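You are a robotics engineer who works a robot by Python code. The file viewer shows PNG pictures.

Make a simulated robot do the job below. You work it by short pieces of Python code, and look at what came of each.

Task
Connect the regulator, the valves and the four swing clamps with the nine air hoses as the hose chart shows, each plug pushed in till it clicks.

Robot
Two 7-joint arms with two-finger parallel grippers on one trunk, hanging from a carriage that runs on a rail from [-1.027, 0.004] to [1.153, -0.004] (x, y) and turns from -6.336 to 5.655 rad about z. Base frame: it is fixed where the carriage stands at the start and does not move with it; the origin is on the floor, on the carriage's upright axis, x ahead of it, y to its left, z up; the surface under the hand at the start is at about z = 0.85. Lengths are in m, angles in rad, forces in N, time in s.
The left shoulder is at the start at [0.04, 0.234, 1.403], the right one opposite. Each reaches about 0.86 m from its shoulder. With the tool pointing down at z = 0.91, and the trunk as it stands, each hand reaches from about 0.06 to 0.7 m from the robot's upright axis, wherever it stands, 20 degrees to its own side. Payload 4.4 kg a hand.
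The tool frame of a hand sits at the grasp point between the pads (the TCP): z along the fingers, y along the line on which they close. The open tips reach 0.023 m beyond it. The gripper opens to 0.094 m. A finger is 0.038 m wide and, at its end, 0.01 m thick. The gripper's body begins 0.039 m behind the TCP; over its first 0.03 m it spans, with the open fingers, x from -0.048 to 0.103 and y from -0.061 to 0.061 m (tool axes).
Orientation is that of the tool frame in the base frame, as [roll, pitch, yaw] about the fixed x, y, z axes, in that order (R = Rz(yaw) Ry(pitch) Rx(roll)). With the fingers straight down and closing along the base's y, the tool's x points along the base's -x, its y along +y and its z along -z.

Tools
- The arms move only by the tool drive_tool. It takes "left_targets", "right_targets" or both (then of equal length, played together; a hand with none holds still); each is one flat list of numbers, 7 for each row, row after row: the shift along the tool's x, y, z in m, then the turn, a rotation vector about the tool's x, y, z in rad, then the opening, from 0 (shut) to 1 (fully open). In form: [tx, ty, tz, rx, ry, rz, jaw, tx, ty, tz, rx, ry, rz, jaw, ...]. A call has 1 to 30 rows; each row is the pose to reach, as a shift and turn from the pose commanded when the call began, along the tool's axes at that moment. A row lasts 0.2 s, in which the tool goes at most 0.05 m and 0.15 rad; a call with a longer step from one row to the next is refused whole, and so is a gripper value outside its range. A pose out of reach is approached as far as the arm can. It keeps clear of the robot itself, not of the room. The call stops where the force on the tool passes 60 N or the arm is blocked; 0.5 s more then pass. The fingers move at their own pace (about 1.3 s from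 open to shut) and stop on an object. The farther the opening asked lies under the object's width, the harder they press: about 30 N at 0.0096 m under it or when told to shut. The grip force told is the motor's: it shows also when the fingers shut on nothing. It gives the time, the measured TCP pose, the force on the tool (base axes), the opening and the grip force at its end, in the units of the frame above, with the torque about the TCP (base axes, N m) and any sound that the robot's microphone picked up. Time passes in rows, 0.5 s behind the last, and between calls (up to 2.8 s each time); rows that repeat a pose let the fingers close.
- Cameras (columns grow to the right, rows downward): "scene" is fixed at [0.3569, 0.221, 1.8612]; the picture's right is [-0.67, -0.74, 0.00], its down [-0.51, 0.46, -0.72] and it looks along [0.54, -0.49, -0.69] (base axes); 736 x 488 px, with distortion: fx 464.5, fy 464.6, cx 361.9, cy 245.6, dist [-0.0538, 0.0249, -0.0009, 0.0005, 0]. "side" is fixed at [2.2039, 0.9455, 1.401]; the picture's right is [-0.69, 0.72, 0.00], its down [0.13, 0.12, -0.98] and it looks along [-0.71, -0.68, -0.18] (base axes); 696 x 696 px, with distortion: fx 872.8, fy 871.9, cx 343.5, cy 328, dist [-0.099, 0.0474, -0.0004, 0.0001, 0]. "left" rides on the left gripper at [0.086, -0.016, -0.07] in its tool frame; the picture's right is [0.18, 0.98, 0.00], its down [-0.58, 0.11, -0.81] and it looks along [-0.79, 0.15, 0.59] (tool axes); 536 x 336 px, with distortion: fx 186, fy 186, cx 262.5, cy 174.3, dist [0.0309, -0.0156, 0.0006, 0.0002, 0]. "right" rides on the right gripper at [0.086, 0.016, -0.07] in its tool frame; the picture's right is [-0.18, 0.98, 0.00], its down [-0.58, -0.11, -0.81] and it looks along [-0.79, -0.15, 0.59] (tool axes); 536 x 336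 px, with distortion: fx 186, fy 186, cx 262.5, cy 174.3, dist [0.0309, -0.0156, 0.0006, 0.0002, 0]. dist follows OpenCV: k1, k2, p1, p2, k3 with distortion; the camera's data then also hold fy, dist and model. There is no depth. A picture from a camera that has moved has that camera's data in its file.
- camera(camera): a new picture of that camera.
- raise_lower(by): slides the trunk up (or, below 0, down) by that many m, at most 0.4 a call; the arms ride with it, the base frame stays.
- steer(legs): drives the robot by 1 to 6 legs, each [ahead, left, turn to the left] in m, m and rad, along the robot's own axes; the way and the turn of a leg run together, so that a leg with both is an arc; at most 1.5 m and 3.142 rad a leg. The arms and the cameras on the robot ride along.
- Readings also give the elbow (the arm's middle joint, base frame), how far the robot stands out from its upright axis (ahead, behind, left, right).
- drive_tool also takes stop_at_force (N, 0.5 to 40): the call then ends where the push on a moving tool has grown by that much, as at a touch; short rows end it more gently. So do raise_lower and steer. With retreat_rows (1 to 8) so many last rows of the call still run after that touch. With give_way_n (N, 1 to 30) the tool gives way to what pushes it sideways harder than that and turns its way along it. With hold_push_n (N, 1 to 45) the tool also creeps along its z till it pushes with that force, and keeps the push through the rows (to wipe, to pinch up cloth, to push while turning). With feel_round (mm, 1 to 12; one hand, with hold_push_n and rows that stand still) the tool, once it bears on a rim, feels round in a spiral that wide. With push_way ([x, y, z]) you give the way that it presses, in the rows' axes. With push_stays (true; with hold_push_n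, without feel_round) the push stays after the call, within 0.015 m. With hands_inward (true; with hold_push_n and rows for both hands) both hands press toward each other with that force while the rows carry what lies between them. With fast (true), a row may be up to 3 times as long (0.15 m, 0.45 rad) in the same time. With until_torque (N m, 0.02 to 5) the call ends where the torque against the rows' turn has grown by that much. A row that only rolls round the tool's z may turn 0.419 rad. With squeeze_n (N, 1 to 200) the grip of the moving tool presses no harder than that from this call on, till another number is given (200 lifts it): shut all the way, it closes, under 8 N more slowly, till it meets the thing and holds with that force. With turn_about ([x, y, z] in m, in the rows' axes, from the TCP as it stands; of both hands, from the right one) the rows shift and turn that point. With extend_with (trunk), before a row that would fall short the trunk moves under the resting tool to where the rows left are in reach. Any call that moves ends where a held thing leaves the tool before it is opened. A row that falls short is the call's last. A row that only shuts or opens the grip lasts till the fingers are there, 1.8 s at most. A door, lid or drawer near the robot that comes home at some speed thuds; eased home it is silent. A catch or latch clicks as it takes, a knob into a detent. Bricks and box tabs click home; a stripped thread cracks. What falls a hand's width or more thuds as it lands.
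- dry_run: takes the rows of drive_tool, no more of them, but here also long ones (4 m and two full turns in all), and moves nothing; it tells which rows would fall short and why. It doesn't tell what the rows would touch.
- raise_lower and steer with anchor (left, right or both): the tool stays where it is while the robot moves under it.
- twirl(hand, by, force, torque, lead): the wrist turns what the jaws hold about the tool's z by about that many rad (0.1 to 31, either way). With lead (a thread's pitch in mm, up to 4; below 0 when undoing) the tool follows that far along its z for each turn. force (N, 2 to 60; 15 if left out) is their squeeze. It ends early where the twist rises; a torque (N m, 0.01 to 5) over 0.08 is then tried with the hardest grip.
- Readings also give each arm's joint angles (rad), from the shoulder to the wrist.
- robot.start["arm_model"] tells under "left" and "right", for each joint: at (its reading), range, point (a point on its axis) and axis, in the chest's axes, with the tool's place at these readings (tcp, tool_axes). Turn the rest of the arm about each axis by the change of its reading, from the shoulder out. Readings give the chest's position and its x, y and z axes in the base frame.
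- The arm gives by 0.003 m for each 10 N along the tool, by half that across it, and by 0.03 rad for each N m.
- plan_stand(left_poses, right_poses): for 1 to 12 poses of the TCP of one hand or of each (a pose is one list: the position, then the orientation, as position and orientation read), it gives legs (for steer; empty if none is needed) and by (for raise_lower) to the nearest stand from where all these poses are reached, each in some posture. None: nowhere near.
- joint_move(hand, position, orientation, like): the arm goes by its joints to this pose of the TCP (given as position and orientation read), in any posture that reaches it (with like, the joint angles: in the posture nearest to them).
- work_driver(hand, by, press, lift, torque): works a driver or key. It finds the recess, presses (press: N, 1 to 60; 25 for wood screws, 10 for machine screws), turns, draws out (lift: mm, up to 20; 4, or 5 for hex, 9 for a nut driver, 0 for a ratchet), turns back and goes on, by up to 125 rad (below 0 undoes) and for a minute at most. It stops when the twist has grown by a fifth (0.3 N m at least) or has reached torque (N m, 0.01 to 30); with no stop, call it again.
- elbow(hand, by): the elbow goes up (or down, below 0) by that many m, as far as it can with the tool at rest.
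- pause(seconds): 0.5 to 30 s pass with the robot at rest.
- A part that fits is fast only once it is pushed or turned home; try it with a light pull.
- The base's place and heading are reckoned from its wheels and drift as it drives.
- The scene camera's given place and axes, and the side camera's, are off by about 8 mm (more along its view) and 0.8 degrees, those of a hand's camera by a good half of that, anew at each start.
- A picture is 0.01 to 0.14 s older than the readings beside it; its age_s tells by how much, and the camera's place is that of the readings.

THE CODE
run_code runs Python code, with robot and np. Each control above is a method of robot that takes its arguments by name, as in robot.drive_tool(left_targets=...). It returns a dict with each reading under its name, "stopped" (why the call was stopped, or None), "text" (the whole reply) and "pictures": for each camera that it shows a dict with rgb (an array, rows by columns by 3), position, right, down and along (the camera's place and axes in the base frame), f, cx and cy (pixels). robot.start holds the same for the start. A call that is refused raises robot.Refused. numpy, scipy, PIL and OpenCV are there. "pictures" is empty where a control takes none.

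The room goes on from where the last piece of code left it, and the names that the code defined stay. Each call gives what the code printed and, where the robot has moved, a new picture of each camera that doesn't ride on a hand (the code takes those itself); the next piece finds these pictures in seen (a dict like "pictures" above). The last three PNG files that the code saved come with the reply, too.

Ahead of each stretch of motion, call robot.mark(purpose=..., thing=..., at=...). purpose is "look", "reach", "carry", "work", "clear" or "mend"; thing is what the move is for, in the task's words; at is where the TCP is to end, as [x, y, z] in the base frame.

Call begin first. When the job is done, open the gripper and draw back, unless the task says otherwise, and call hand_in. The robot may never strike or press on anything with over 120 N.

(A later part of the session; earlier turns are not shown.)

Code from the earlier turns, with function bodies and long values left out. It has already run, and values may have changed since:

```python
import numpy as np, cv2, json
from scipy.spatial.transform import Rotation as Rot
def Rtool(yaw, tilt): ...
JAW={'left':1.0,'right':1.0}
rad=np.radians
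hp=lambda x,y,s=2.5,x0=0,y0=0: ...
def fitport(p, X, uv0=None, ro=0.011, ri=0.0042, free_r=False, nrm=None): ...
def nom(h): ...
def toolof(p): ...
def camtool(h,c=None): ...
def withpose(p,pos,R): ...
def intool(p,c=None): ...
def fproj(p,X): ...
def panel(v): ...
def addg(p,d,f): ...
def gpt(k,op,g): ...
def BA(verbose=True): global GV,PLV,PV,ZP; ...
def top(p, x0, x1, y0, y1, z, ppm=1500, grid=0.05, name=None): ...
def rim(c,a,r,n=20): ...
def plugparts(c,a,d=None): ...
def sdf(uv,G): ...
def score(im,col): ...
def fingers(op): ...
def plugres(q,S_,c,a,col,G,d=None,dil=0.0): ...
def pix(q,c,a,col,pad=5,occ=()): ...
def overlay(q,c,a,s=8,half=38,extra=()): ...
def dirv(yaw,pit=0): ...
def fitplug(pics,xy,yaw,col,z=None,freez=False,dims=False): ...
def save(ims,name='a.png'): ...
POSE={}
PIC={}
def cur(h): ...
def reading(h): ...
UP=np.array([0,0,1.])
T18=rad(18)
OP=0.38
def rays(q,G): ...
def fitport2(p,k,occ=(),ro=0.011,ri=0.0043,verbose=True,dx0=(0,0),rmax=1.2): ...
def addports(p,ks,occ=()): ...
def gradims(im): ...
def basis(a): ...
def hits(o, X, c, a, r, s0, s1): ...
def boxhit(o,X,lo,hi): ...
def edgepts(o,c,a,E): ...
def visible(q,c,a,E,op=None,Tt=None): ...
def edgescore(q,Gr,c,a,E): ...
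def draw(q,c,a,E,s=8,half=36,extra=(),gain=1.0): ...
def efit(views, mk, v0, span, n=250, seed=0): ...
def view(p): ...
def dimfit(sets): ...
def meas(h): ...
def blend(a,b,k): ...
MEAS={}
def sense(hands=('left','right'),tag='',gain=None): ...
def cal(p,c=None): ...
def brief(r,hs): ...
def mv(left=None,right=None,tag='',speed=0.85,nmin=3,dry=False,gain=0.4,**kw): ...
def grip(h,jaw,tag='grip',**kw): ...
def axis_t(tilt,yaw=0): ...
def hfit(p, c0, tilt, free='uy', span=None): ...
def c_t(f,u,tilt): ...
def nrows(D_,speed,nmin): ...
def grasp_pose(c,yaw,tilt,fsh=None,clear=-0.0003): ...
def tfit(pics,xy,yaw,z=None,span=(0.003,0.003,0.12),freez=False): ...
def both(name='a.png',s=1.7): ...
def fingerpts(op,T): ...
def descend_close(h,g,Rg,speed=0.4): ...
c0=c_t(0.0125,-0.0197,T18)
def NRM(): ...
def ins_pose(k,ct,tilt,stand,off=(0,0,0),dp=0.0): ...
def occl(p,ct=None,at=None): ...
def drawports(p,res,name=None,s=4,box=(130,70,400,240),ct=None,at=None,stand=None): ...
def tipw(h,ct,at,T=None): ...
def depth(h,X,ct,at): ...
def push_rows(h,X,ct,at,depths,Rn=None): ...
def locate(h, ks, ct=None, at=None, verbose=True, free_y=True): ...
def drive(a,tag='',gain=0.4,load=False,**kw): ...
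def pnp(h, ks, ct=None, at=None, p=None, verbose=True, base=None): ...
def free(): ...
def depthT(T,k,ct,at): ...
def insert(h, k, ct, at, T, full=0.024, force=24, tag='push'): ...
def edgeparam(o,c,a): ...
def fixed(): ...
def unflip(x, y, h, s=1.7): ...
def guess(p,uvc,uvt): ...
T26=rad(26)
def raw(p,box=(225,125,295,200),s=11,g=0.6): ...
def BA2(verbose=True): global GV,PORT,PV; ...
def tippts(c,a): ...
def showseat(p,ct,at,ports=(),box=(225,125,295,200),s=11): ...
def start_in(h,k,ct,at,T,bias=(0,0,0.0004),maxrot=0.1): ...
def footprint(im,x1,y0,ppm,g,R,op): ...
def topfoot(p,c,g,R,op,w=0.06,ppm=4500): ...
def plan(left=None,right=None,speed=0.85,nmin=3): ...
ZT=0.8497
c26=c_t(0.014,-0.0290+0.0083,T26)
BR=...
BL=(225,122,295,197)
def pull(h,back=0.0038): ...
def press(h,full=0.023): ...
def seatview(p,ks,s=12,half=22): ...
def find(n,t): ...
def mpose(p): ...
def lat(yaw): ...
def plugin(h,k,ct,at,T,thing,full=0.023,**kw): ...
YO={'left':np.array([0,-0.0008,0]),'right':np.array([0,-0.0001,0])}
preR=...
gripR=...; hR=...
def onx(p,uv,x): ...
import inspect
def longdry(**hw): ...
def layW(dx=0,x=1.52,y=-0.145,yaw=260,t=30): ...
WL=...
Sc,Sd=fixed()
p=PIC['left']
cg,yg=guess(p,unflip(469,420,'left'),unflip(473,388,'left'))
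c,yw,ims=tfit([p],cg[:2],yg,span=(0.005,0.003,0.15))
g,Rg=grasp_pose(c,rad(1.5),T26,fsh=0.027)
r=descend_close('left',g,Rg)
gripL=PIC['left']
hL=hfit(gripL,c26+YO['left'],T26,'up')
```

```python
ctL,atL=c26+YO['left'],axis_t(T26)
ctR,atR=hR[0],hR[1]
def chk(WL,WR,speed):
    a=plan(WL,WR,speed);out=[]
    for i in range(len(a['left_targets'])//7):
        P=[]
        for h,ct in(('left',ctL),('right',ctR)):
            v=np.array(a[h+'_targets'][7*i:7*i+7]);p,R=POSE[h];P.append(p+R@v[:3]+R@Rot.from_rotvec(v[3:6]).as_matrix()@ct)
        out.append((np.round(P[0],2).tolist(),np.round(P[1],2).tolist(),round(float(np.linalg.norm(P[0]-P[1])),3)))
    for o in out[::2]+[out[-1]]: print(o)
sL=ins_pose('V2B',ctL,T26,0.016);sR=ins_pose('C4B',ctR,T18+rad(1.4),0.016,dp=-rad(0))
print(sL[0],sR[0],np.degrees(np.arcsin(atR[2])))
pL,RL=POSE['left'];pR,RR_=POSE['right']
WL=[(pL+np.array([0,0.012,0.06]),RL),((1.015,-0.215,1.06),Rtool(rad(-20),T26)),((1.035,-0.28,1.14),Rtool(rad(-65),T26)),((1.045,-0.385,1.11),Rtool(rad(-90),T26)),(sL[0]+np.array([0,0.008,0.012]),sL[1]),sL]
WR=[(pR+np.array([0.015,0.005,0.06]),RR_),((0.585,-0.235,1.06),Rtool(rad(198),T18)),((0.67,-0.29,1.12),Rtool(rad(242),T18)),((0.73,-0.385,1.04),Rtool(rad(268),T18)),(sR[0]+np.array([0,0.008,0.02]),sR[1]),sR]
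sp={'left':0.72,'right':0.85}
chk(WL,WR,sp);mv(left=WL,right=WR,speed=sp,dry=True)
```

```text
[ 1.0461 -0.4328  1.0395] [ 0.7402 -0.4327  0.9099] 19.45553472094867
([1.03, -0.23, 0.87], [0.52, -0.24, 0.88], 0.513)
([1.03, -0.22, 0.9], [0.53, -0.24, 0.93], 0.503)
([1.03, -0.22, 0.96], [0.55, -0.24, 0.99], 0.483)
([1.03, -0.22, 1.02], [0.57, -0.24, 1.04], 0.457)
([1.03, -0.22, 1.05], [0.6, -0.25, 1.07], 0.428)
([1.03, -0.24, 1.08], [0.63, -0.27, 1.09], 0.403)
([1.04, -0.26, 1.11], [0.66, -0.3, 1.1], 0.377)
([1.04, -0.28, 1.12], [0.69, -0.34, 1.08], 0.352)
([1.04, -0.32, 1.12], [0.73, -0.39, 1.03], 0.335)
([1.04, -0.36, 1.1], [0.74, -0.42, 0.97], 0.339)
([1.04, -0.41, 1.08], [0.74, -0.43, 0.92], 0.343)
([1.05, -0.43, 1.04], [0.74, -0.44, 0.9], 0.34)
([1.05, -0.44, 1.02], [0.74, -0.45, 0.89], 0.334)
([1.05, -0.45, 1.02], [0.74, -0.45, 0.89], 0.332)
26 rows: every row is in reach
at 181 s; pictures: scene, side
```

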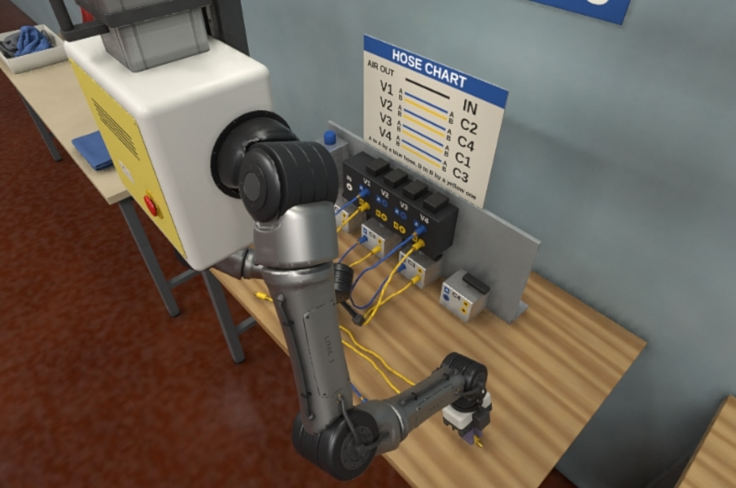

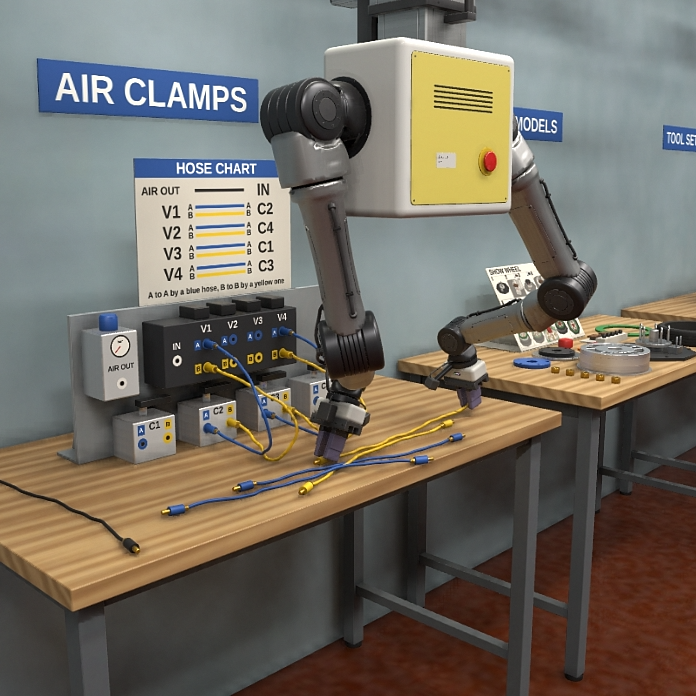

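```python
robot.mark(purpose="carry",thing="yellow air hose V2 B - C4 B",at=list(map(float,sL[0])))
r=mv(left=WL,right=WR,speed=sp,tag='carry',gain=0.7)
both()
TL=pnp('left',free(),ctL,atL);depthT(TL,'V2B',ctL,atL)
TR=pnp('right',free(),ctR,atR);depthT(TR,'C4B',ctR,atR)
save([showseat(PIC['left'],ctL,atL,['V2B'],box=BL,s=8),showseat(PIC['right'],ctR,atR,['C4B'],box=BR,s=8),raw(gripR,BR,8)],'b.png')
```

```text
t=186.8 stopped=None
 left: F=[-0.1, 0.4, -0.2] T=[0.0, 0.0, 0.02] open=0.0143 g=30.0 q=[0.05, -0.04, -0.56, 1.78, -0.26, -1.45, 0.57]
 right: F=[0.5, 0.4, 1.0] T=[0.03, 0.01, -0.02] open=0.0144 g=29.4 q=[0.12, 0.53, -0.62, 1.5, 0.33, -1.02, 0.56]
  left at [ 1.0444 -0.4327  1.0389] off cmd mm [-1.8  0.1 -0.5] mrad [-3.8 -1.9  5.4]
  right at [ 0.7413 -0.4333  0.9105] off cmd mm [ 1.1 -0.6  0.6] mrad [ 0.6 -4.   0.7]
 pnp mm [0.62 0.39 0.18] mrad [0.4 0.3 1. ] | C1B:[ 0. -0.] V2B:[-0.1 -0.1] V3A:[-0.   0.1] V3B:[0. 0.]
  tip depth mm -16.4 lateral x,z [-0.9 -0.2] axis off deg [0.4 0.2]
 pnp mm [-0.78 -0.12 -0.13] mrad [ 0.   0.1 -0.3] | C4A:[-0. -0.]
  tip depth mm -15.3 lateral x,z [0.4 0.4] axis off deg [ 0.  -0.1]
at 187 s; pictures: scene, side, a.png, b.png
```

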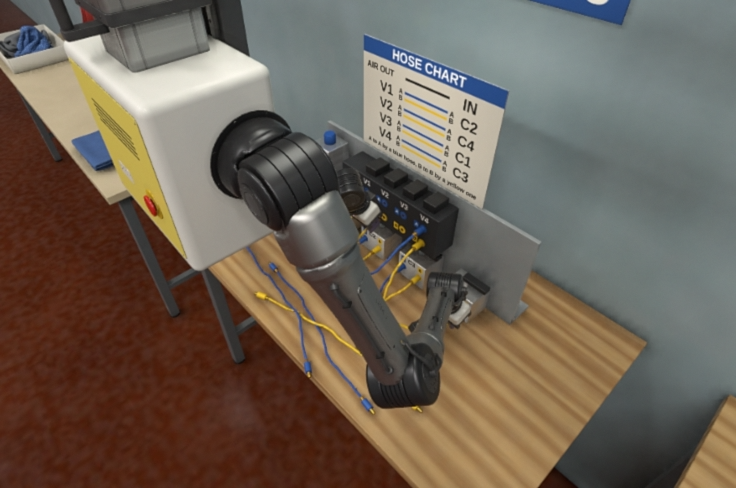

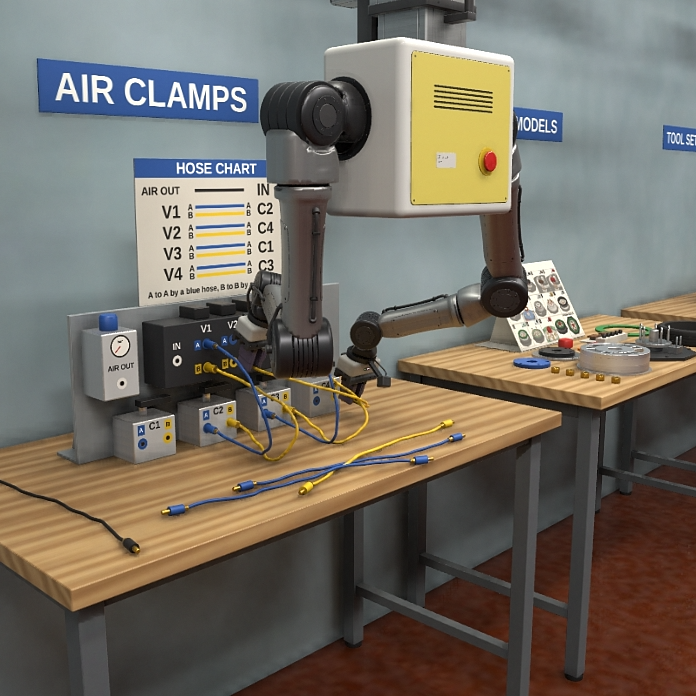

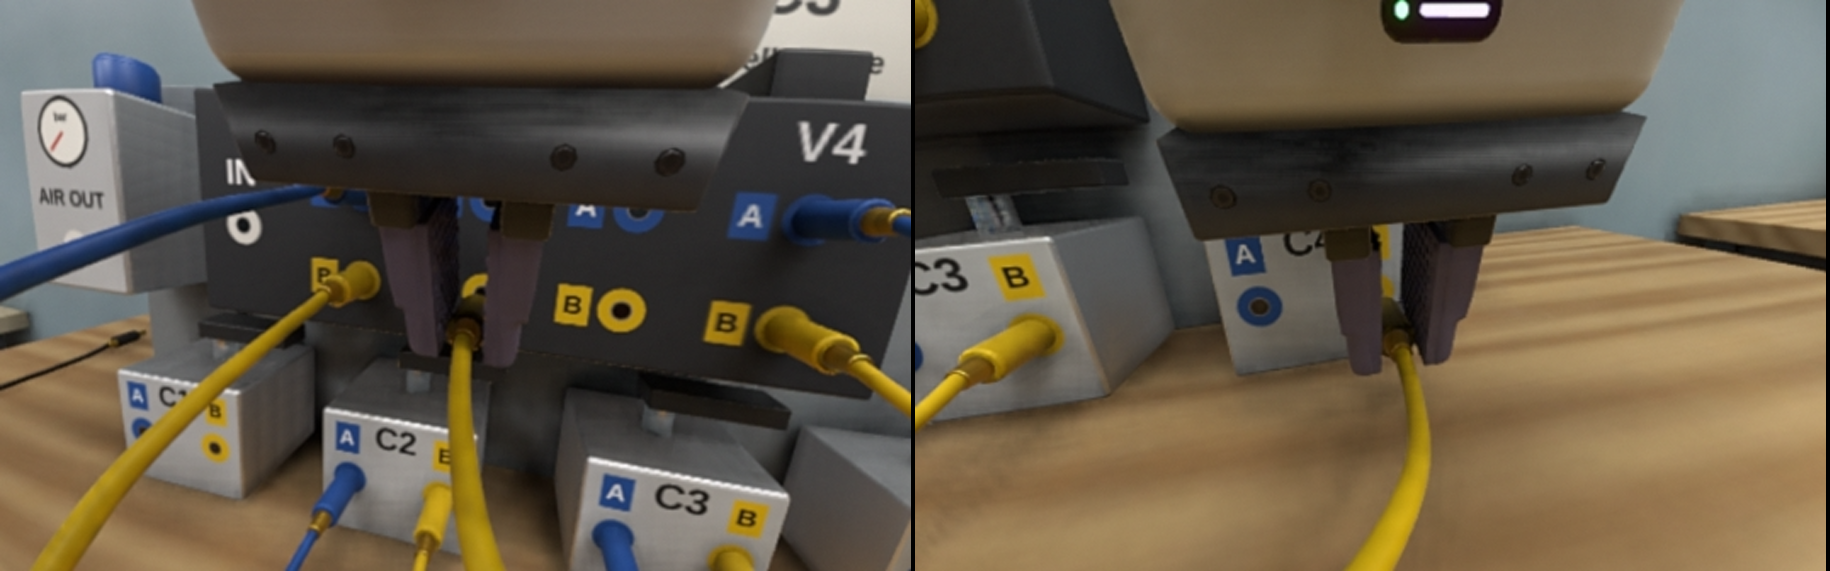

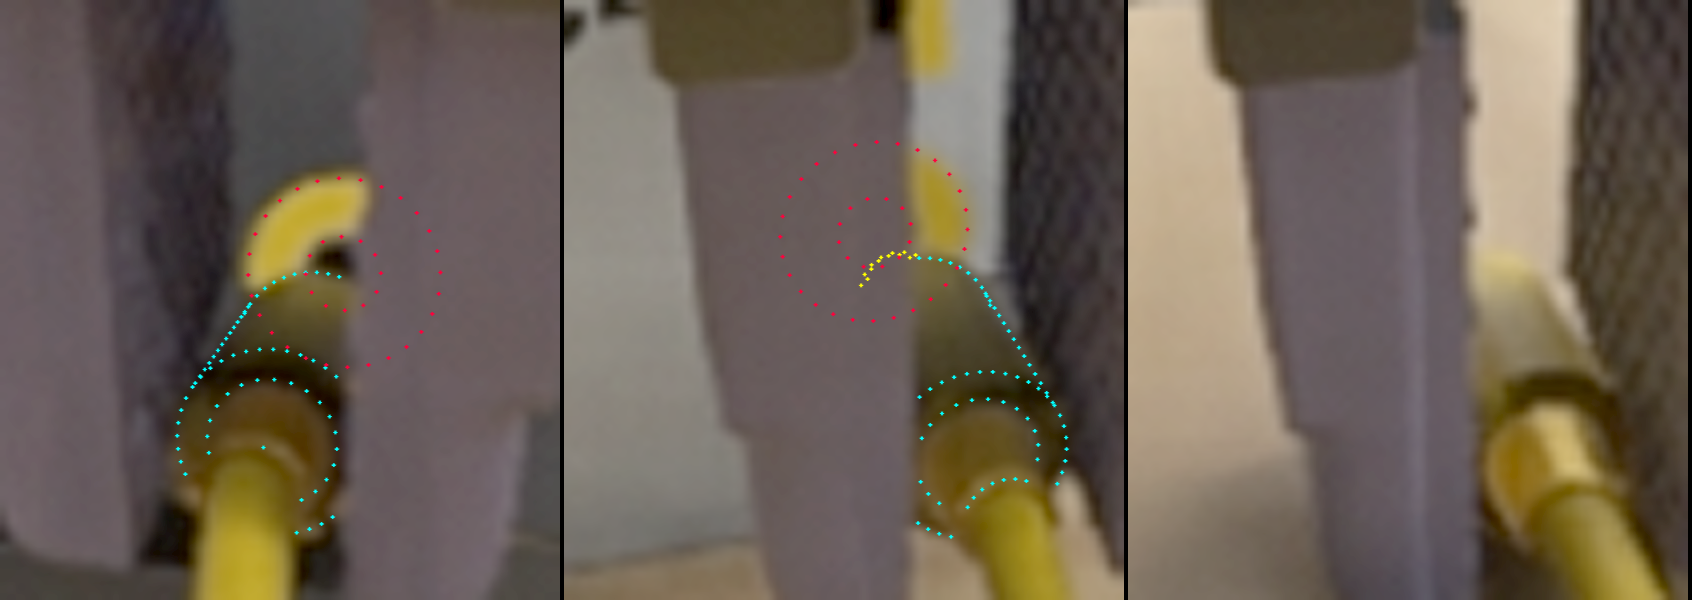

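```python
pg_,Rg_=gripR['pose'];print(pg_, np.degrees(np.arcsin(-Rg_[2,0])))
up18=np.array([-np.sin(T18),0,-np.cos(T18)])
ug=(ZT+0.008-pg_[2])-(c0@up18);print('geometric u',ug*1e3)
cA=c0+YO['right']+up18*ug
h1=hfit(gripR,cA,T18,'f',span=dict(f=0.005))
h2=hfit(gripR,cA,T18,'fp',span=dict(f=0.005,p=0.06))
h3=hfit(gripR,cA,T18,'fup',span=dict(f=0.005,p=0.06,u=0.002))
try:
    c_,y_,im_=tfit([preR],(0.581,-0.2423),rad(177));print('from pregrasp',Rg_.T@(c_-pg_),'nominal',c0)
except Exception as e: print(e)
save([h1[2][0],h2[2][0],hR[2][0]],'a.png')
for h_ in(h1,h2,h3,hR): depthT(TR,'C4B',h_[0],h_[1])
```

```text
[ 0.5947 -0.2437  0.8781] 18.00929792460063
geometric u -0.6888127849761783
 in hand {'f': -1.69} score 0.546
 in hand {'f': -1.76, 'p': -0.16} score 0.546
 in hand {'f': -0.38, 'u': -1.25, 'p': -1.66} score 0.592
plug [ 0.5838 -0.2431  0.8577] yaw 176.7 score 0.626
from pregrasp [-0.0041 -0.      0.0228] nominal [-0.0058  0.      0.0226]
  tip depth mm -17.0 lateral x,z [0.4 2.5] axis off deg [0.  1.4]
  tip depth mm -17.1 lateral x,z [0.4 2.4] axis off deg [0.  1.2]
  tip depth mm -15.7 lateral x,z [0.4 0.5] axis off deg [ 0.  -0.3]
  tip depth mm -15.3 lateral x,z [0.4 0.4] axis off deg [ 0.  -0.1]
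at 187 s; pictures: a.png
```

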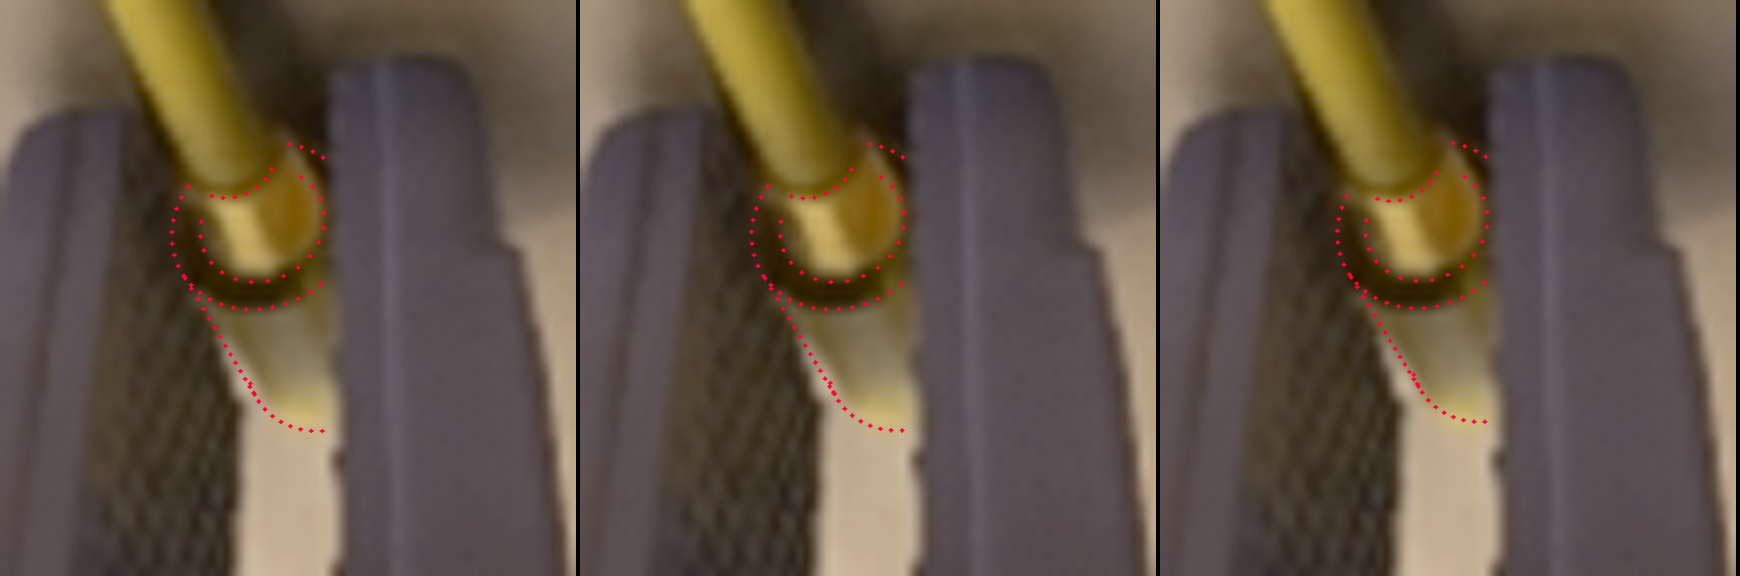

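```python
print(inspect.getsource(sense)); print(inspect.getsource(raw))
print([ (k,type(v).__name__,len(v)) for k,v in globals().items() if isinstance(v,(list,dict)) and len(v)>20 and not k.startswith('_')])
bx=(268,125,312,175)
save([showseat(PIC['right'],h1[0],h1[1],['C4B'],box=BR,s=9),showseat(PIC['right'],hR[0],hR[1],['C4B'],box=BR,s=9),raw(PIC['right'],BR,9)],'a.png')
```

```text
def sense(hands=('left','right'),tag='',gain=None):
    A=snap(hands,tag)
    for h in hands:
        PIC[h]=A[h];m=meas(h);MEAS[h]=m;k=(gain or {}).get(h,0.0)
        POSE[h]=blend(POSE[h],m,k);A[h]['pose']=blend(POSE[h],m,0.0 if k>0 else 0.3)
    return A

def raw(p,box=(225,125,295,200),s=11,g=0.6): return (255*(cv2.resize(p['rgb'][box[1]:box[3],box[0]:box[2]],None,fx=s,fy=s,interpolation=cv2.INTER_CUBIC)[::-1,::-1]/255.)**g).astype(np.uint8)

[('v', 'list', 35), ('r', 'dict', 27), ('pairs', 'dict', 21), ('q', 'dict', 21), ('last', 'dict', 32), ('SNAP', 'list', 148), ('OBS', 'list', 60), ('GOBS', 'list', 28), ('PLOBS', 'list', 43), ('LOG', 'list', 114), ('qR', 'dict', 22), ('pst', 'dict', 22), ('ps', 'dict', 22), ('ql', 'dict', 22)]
at 187 s; pictures: a.png
```

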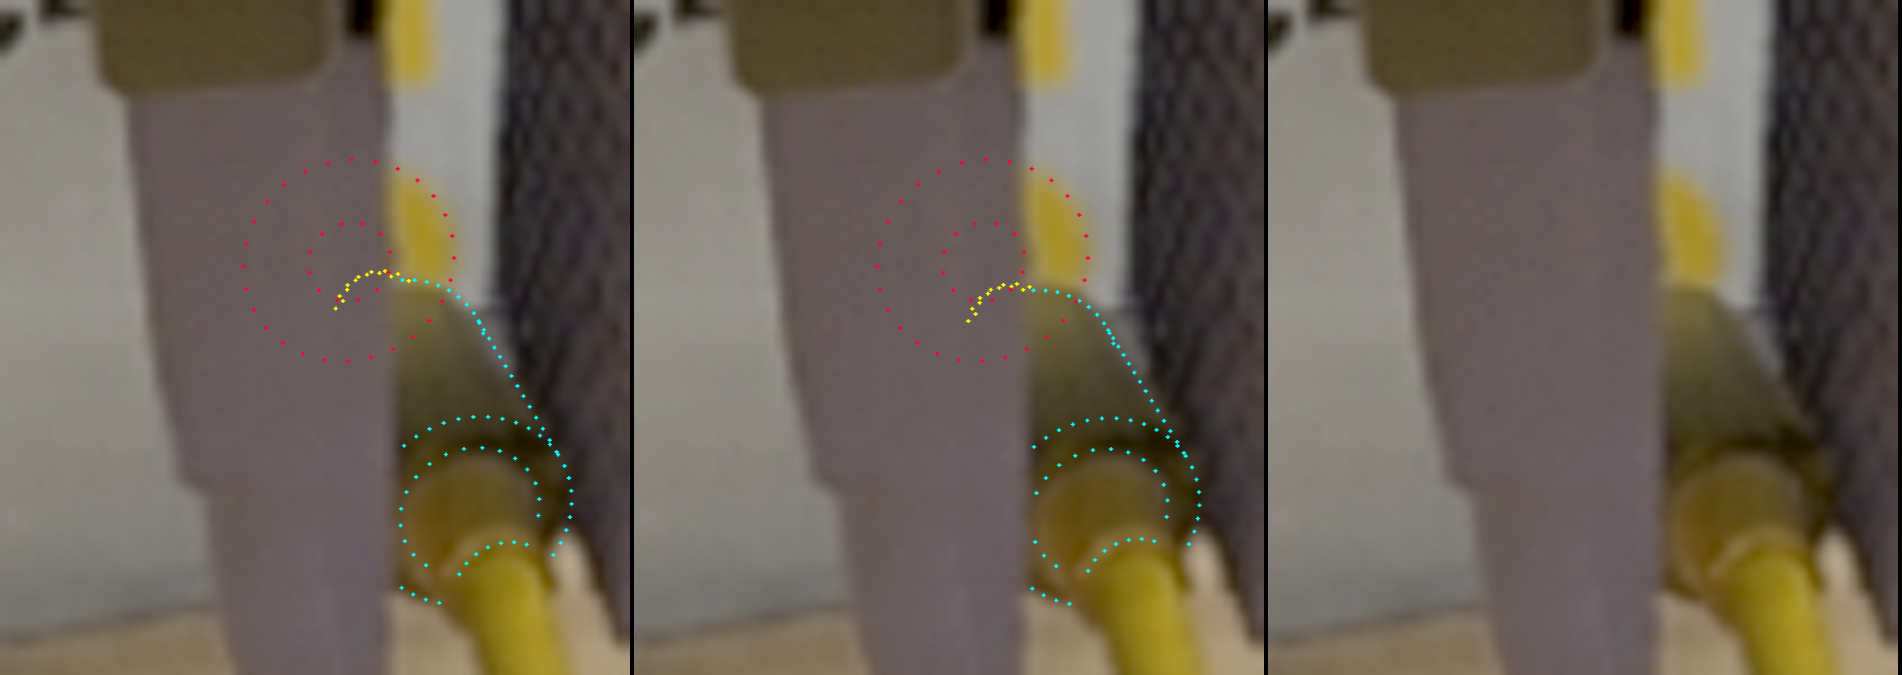

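```python
ctR=(h1[0]+hR[0])/2;atR=h1[1]+hR[1];atR/=np.linalg.norm(atR)
ok=plugin('right','C4B',ctR,atR,TR,"yellow air hose plug into C4 B",bias=(0,0,0.0002))
both()
save([showseat(PIC['right'],ctR,atR,['C4B'],box=BR,s=9),raw(PIC['right'],BR,9)],'b.png')
```

```text
t=189.0 stopped=None
 right: F=[0.8, 3.4, 1.5] T=[0.01, 0.04, 0.01] open=0.0144 g=29.9 q=[0.17, 0.5, -0.63, 1.44, 0.35, -1.02, 0.53]
  right at [ 0.7406 -0.454   0.9097] off cmd mm [0.6 0.9 0.1] mrad [-3.1  7.2  1.4]
  tip depth mm 4.1 lateral x,z [0.2 0.1] axis off deg [0.1 0.2]
t=190.5 stopped=None
 right: F=[0.4, 19.4, 7.8] T=[0.27, -0.03, -0.05] open=0.0144 g=29.9 q=[0.21, 0.49, -0.63, 1.39, 0.37, -1.03, 0.51]
 | heard: snap
  right at [ 0.7406 -0.4641  0.9088] off cmd mm [ 0.6  8.8 -1.7] mrad [16.4  7.2 -0.8]
  tip depth mm 13.6 lateral x,z [ 0.2 -1.9] axis off deg [-0.  -0.9]
t=191.7 stopped=None
 right: F=[0.2, -4.1, -2.1] T=[0.01, 0.0, 0.0] open=0.0144 g=29.8 q=[0.19, 0.49, -0.63, 1.41, 0.36, -1.01, 0.52]
 | left_mean force: [-0.3, 0.57, -0.42]
 | right_mean force: [0.67, -4.54, -2.94]
  right at [ 0.7408 -0.4624  0.9095] off cmd mm [ 0.7 -2.7  0.1] mrad [-5.8  2.8  1.2]
  tip depth mm 12.7 lateral x,z [-0.1  0.1] axis off deg [0.1 0.3]
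HOLDS
at 192 s; pictures: scene, side, a.png, b.png
```

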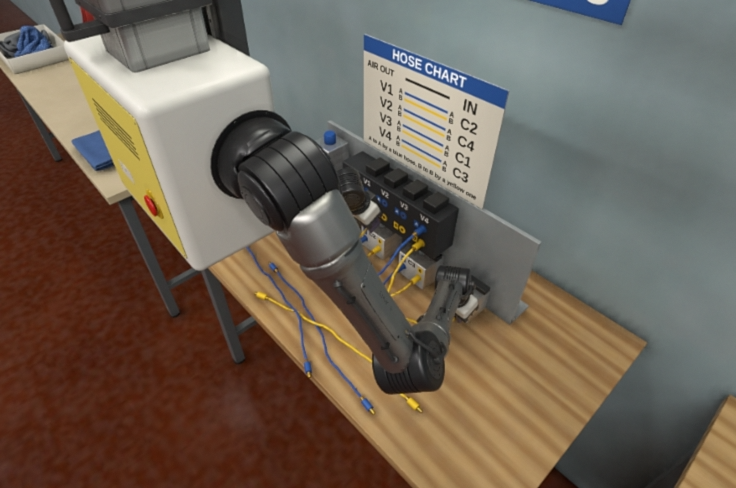

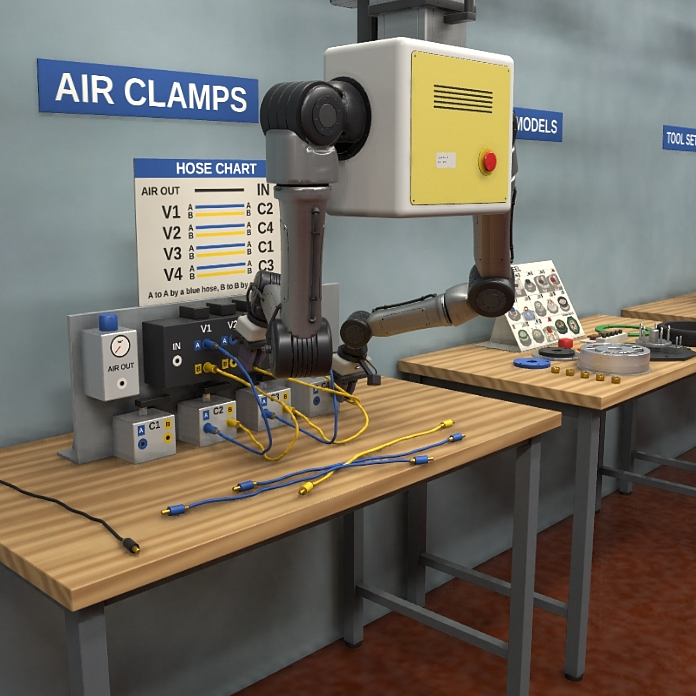

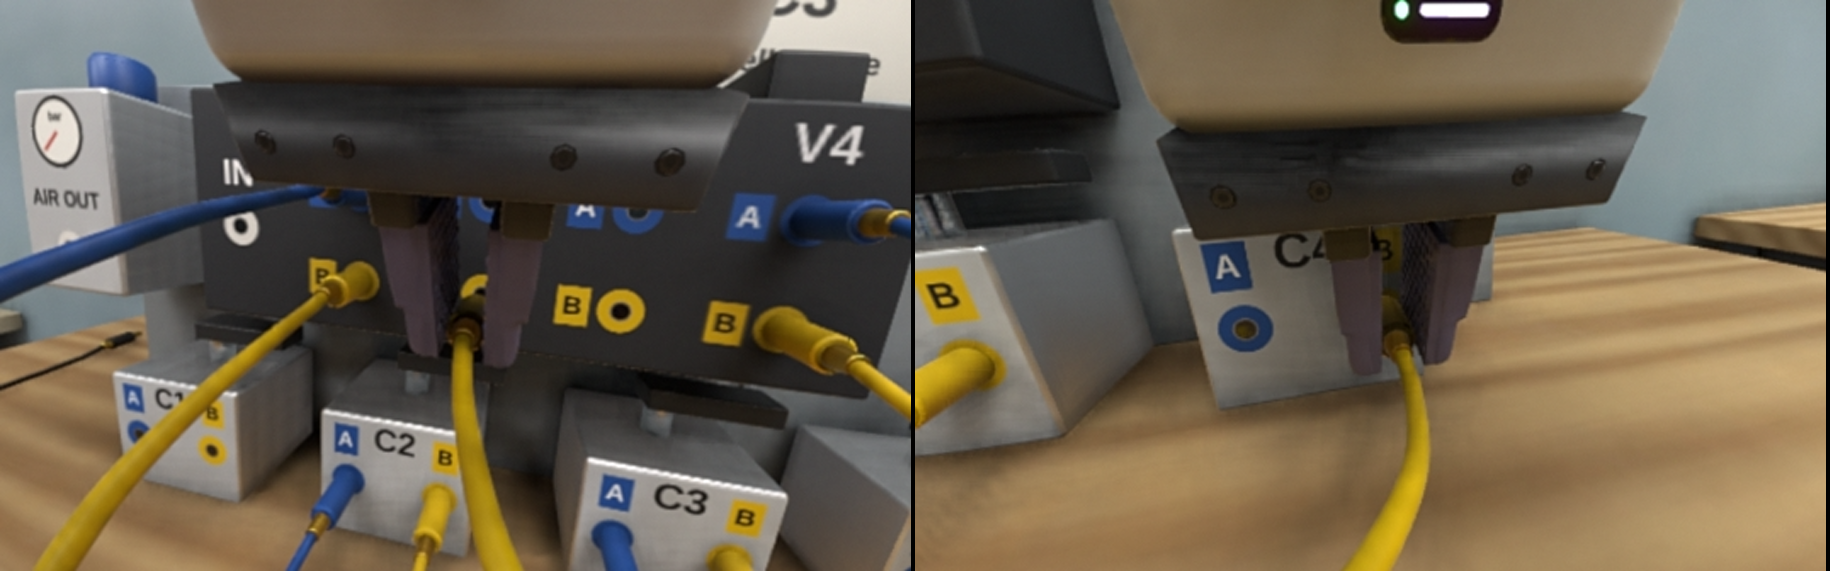

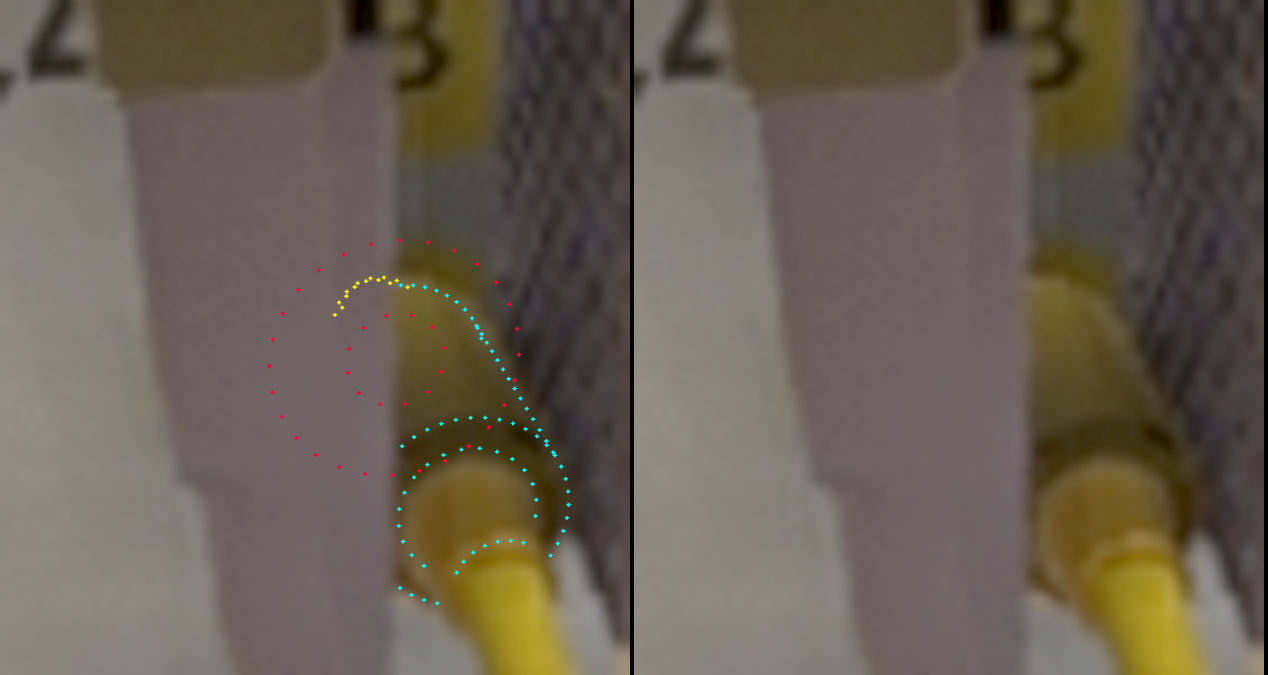

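```python
TL=pnp('left',free(),ctL,atL);depthT(TL,'V2B',ctL,atL)
ok=plugin('left','V2B',ctL,atL,TL,"yellow air hose plug into V2 B",bias=(0,0,0.0004))
both()
save([showseat(PIC['left'],ctL,atL,['V2B'],box=BL,s=9),raw(PIC['left'],BL,9)],'b.png')
Sc,Sd=fixed();top(Sc,0.55,1.45,-0.52,-0.04,ZT+0.006,1800,0.05,'c.png')
```

```text
pnp mm [-0.04  0.33  0.42] mrad [0.1 0.8 0.4] | C1B:[ 0. -0.] V3A:[-0.1  0.1] V3B:[0. 0.]
  tip depth mm -15.9 lateral x,z [-1.   0.2] axis off deg [-0.1  0.2]
t=193.8 stopped=None
 left: F=[-2.9, 3.2, -0.3] T=[0.06, 0.05, -0.04] open=0.0143 g=29.7 q=[0.09, -0.04, -0.55, 1.73, -0.23, -1.45, 0.55]
  left at [ 1.0452 -0.4521  1.0399] off cmd mm [-0.8  1.7  0. ] mrad [1.6 2.7 0.4]
  tip depth mm 3.5 lateral x,z [-0.9  0.6] axis off deg [ 0.  -0.1]
t=195.3 stopped=None
 left: F=[-1.0, 24.3, 3.8] T=[0.46, 0.04, 0.01] open=0.0144 g=29.6 q=[0.13, -0.06, -0.53, 1.7, -0.2, -1.47, 0.54]
 | heard: snap
  left at [ 1.0467 -0.4615  1.0396] off cmd mm [ 0.7 10.3 -0.9] mrad [28.7  0.9  1.3]
  tip depth mm 12.2 lateral x,z [-0.4 -0.6] axis off deg [ 0.  -1.6]
t=196.4 stopped=None
 left: F=[-2.7, -8.2, -2.3] T=[-0.09, 0.08, -0.13] open=0.0144 g=30.0 q=[0.11, -0.05, -0.54, 1.71, -0.22, -1.44, 0.55]
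 | left_mean force: [-3.14, -8.36, -2.9]
 | right_mean force: [2.79, -0.18, -0.78]
  left at [ 1.0457 -0.4614  1.04  ] off cmd mm [-0.4 -4.2  0.5] mrad [-6.6  4.   1. ]
  tip depth mm 12.2 lateral x,z [-0.3  0.8] axis off deg [0.1 0.4]
HOLDS
at 196 s; pictures: scene, side, a.png, b.png, c.png
```

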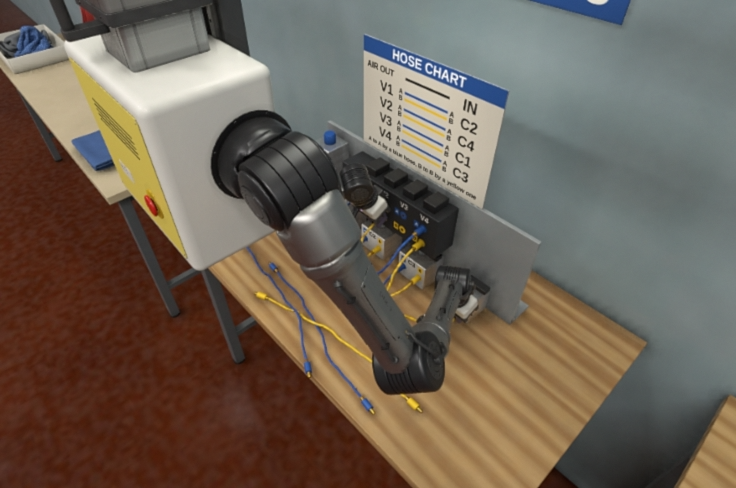

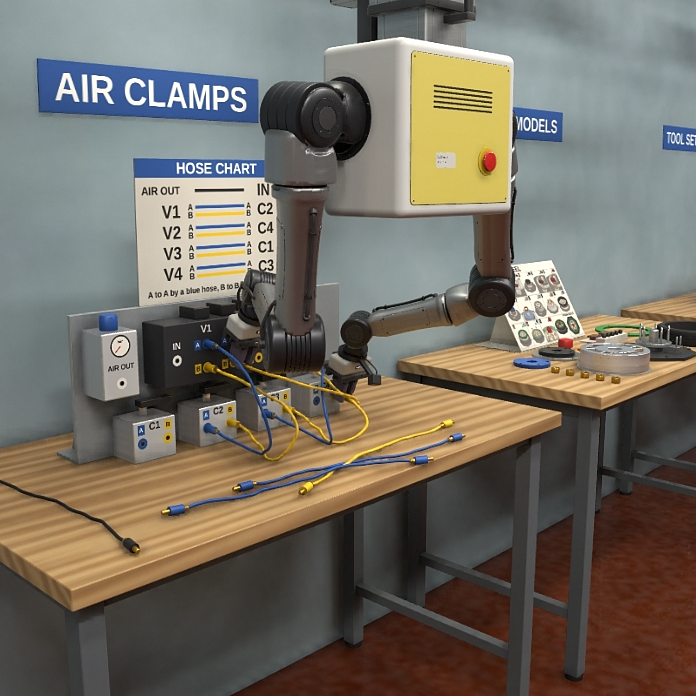

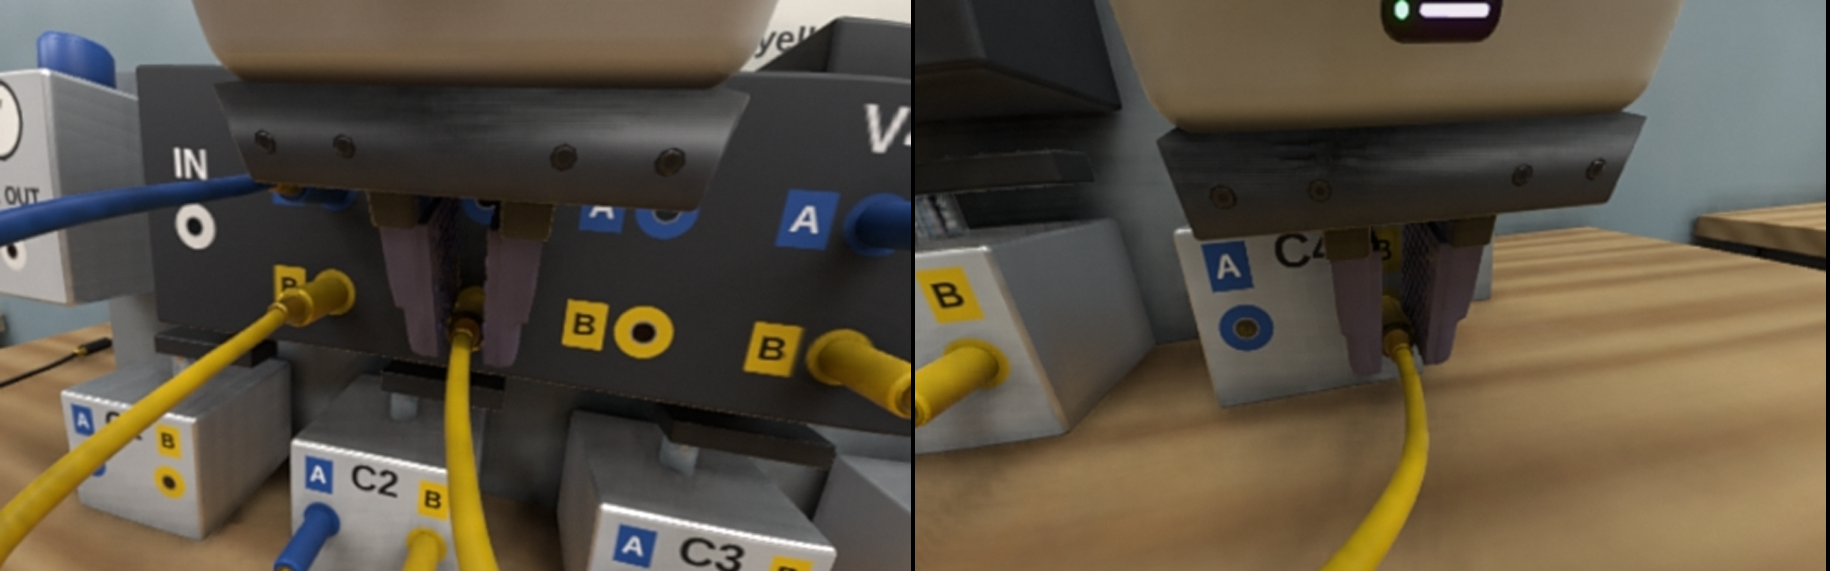

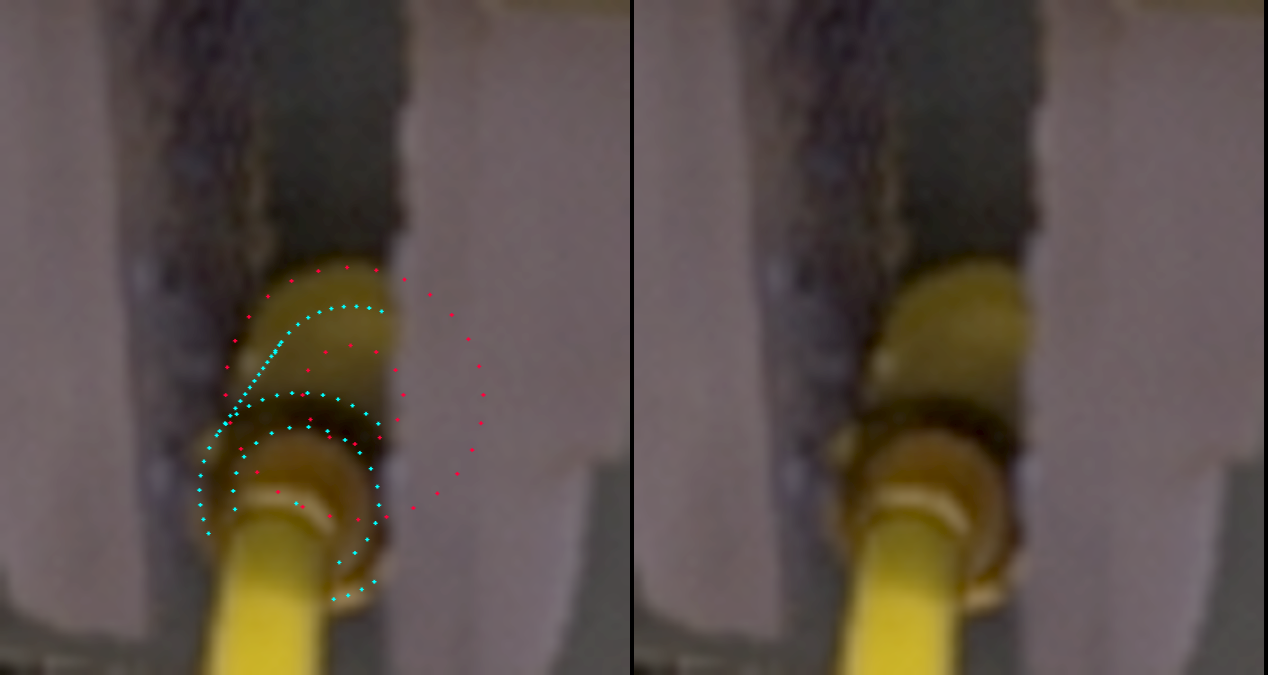

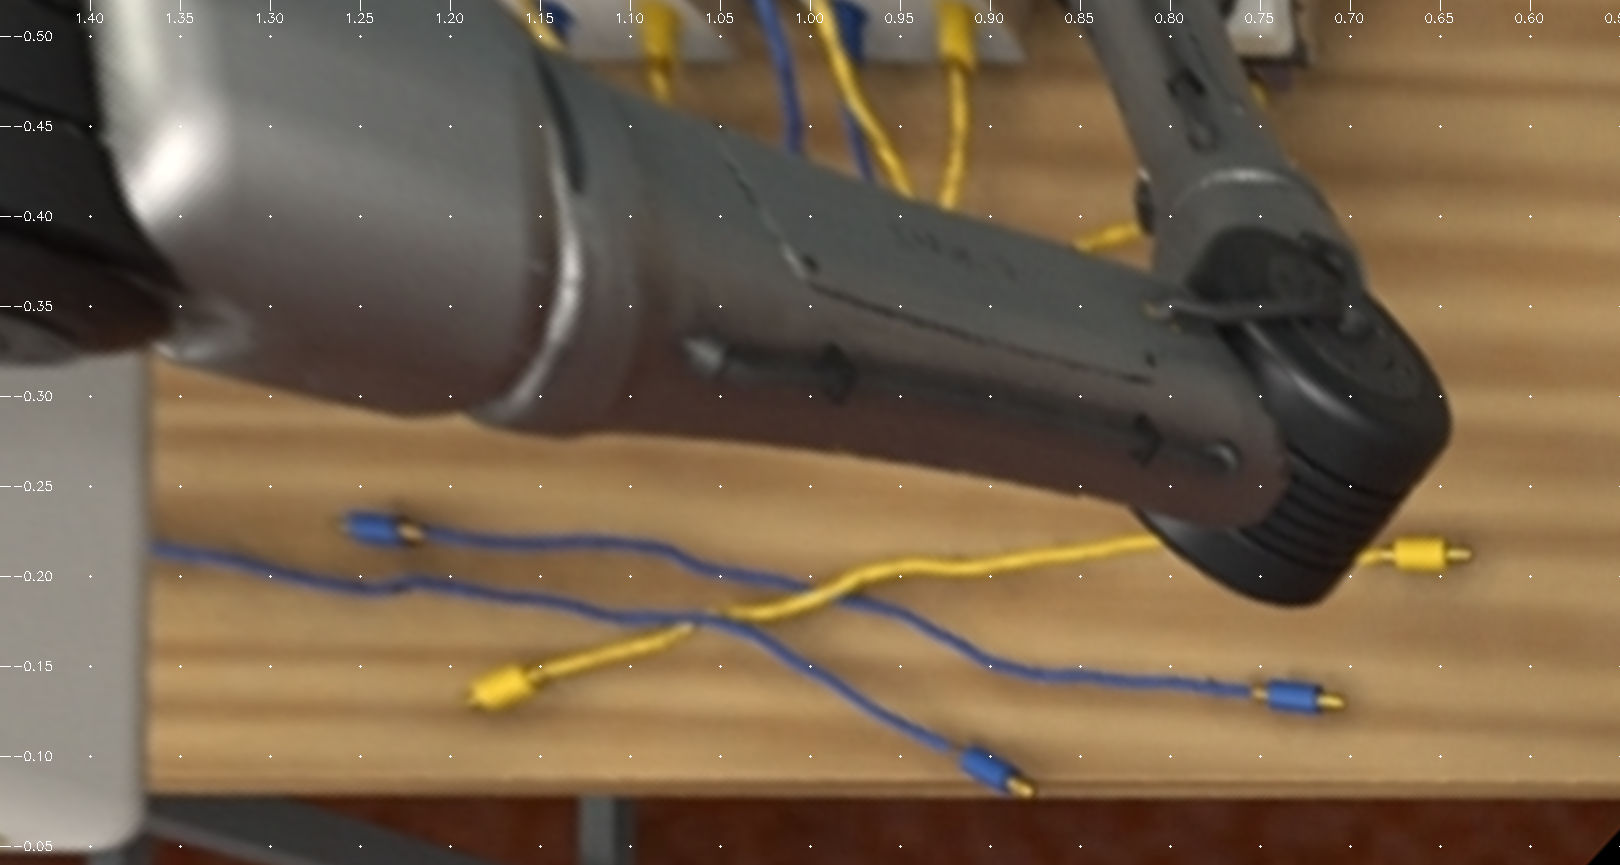

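```python
gL,RgL=grasp_pose((1.3936,-0.2175),rad(-9),T18,fsh=0.0245)
gR,RgR=grasp_pose((0.899,-0.0925),rad(149),T18,fsh=0.0247)
pL,RL=POSE['left'];pR,RR_=POSE['right']
JAW['left']=OP;JAW['right']=OP;DELAY={'left':1,'right':1}
WL=[(pL+np.array([0,0.025,0.04]),RL),((1.07,-0.37,1.135),Rtool(rad(-82),T26)),((1.22,-0.27,1.11),Rtool(rad(-45),rad(22))),((1.36,-0.22,0.99),Rtool(rad(-13),T18)),(gL+UP*0.045,RgL)]
WR=[(pR+np.array([0,0.02,0.045]),RR_),((0.745,-0.37,1.04),Rtool(rad(258),T18)),((0.80,-0.22,1.07),Rtool(rad(205),T18)),((0.89,-0.115,1.0),Rtool(rad(156),T18)),(gR+UP*0.045,RgR)]
r=mv(left=WL,right=WR,speed={'left':0.75,'right':0.85},dry=True)
```

```text
27 rows: every row is in reach
at 196 s; pictures: scene, side
```

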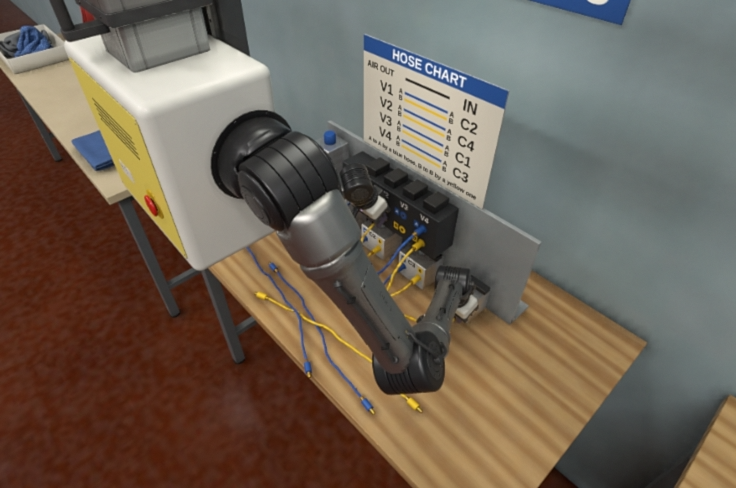

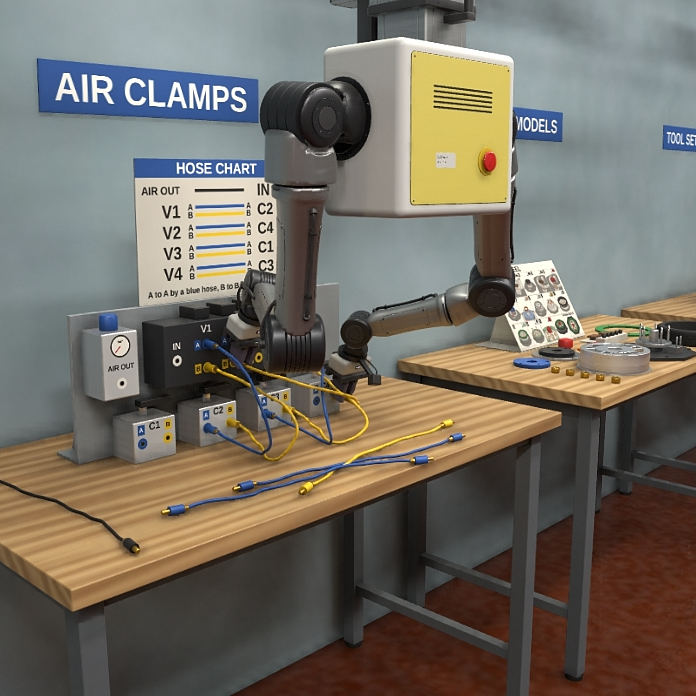

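```python
robot.mark(purpose="reach",thing="blue air hose for V2 A - C4 A",at=list(map(float,gL)))
r=mv(left=WL,right=WR,speed={'left':0.75,'right':0.85},tag='pre',gain=0.7);DELAY={}
both()
preL,preR=PIC['left'],PIC['right']
cL,yL,iL=tfit([preL],(1.3936,-0.2175),rad(-9),span=(0.005,0.005,0.2))
cR,yR,iR=tfit([preR],(0.899,-0.0925),rad(149),span=(0.005,0.005,0.2))
gL,RgL=grasp_pose(cL,yL,T18,fsh=0.0245);gR,RgR=grasp_pose(cR,yR,T18,fsh=0.0247)
save([topfoot(preL,cL,gL,RgL,0.036,ppm=3800),iL[0],topfoot(preR,cR,gR,RgR,0.036,ppm=3800),iR[0]],'b.png')
```

```text
t=203.7 stopped=None
 left: F=[-0.5, -1.3, -0.9] T=[-0.04, -0.01, 0.01] open=0.0353 g=0.1 q=[-0.49, -0.01, 0.24, 1.9, -0.19, -1.32, 1.26]
 right: F=[0.0, 0.0, -0.5] T=[-0.02, 0.01, -0.03] open=0.0353 g=0.0 q=[-0.65, -0.13, -0.39, 1.87, -0.56, -1.54, 2.47]
  left at [ 1.3826 -0.2146  0.9222] off cmd mm [0.4 1.1 0. ] mrad [ 6.1  1.6 -0.9]
  right at [ 0.91   -0.0979  0.9199] off cmd mm [ 1.   0.7 -2.2] mrad [-3.2  8.7  2.8]
plug [ 1.3952 -0.2185  0.8577] yaw -5.8 score 0.623
plug [ 0.899  -0.0904  0.8577] yaw 150.5 score 0.683
at 204 s; pictures: scene, side, a.png
```

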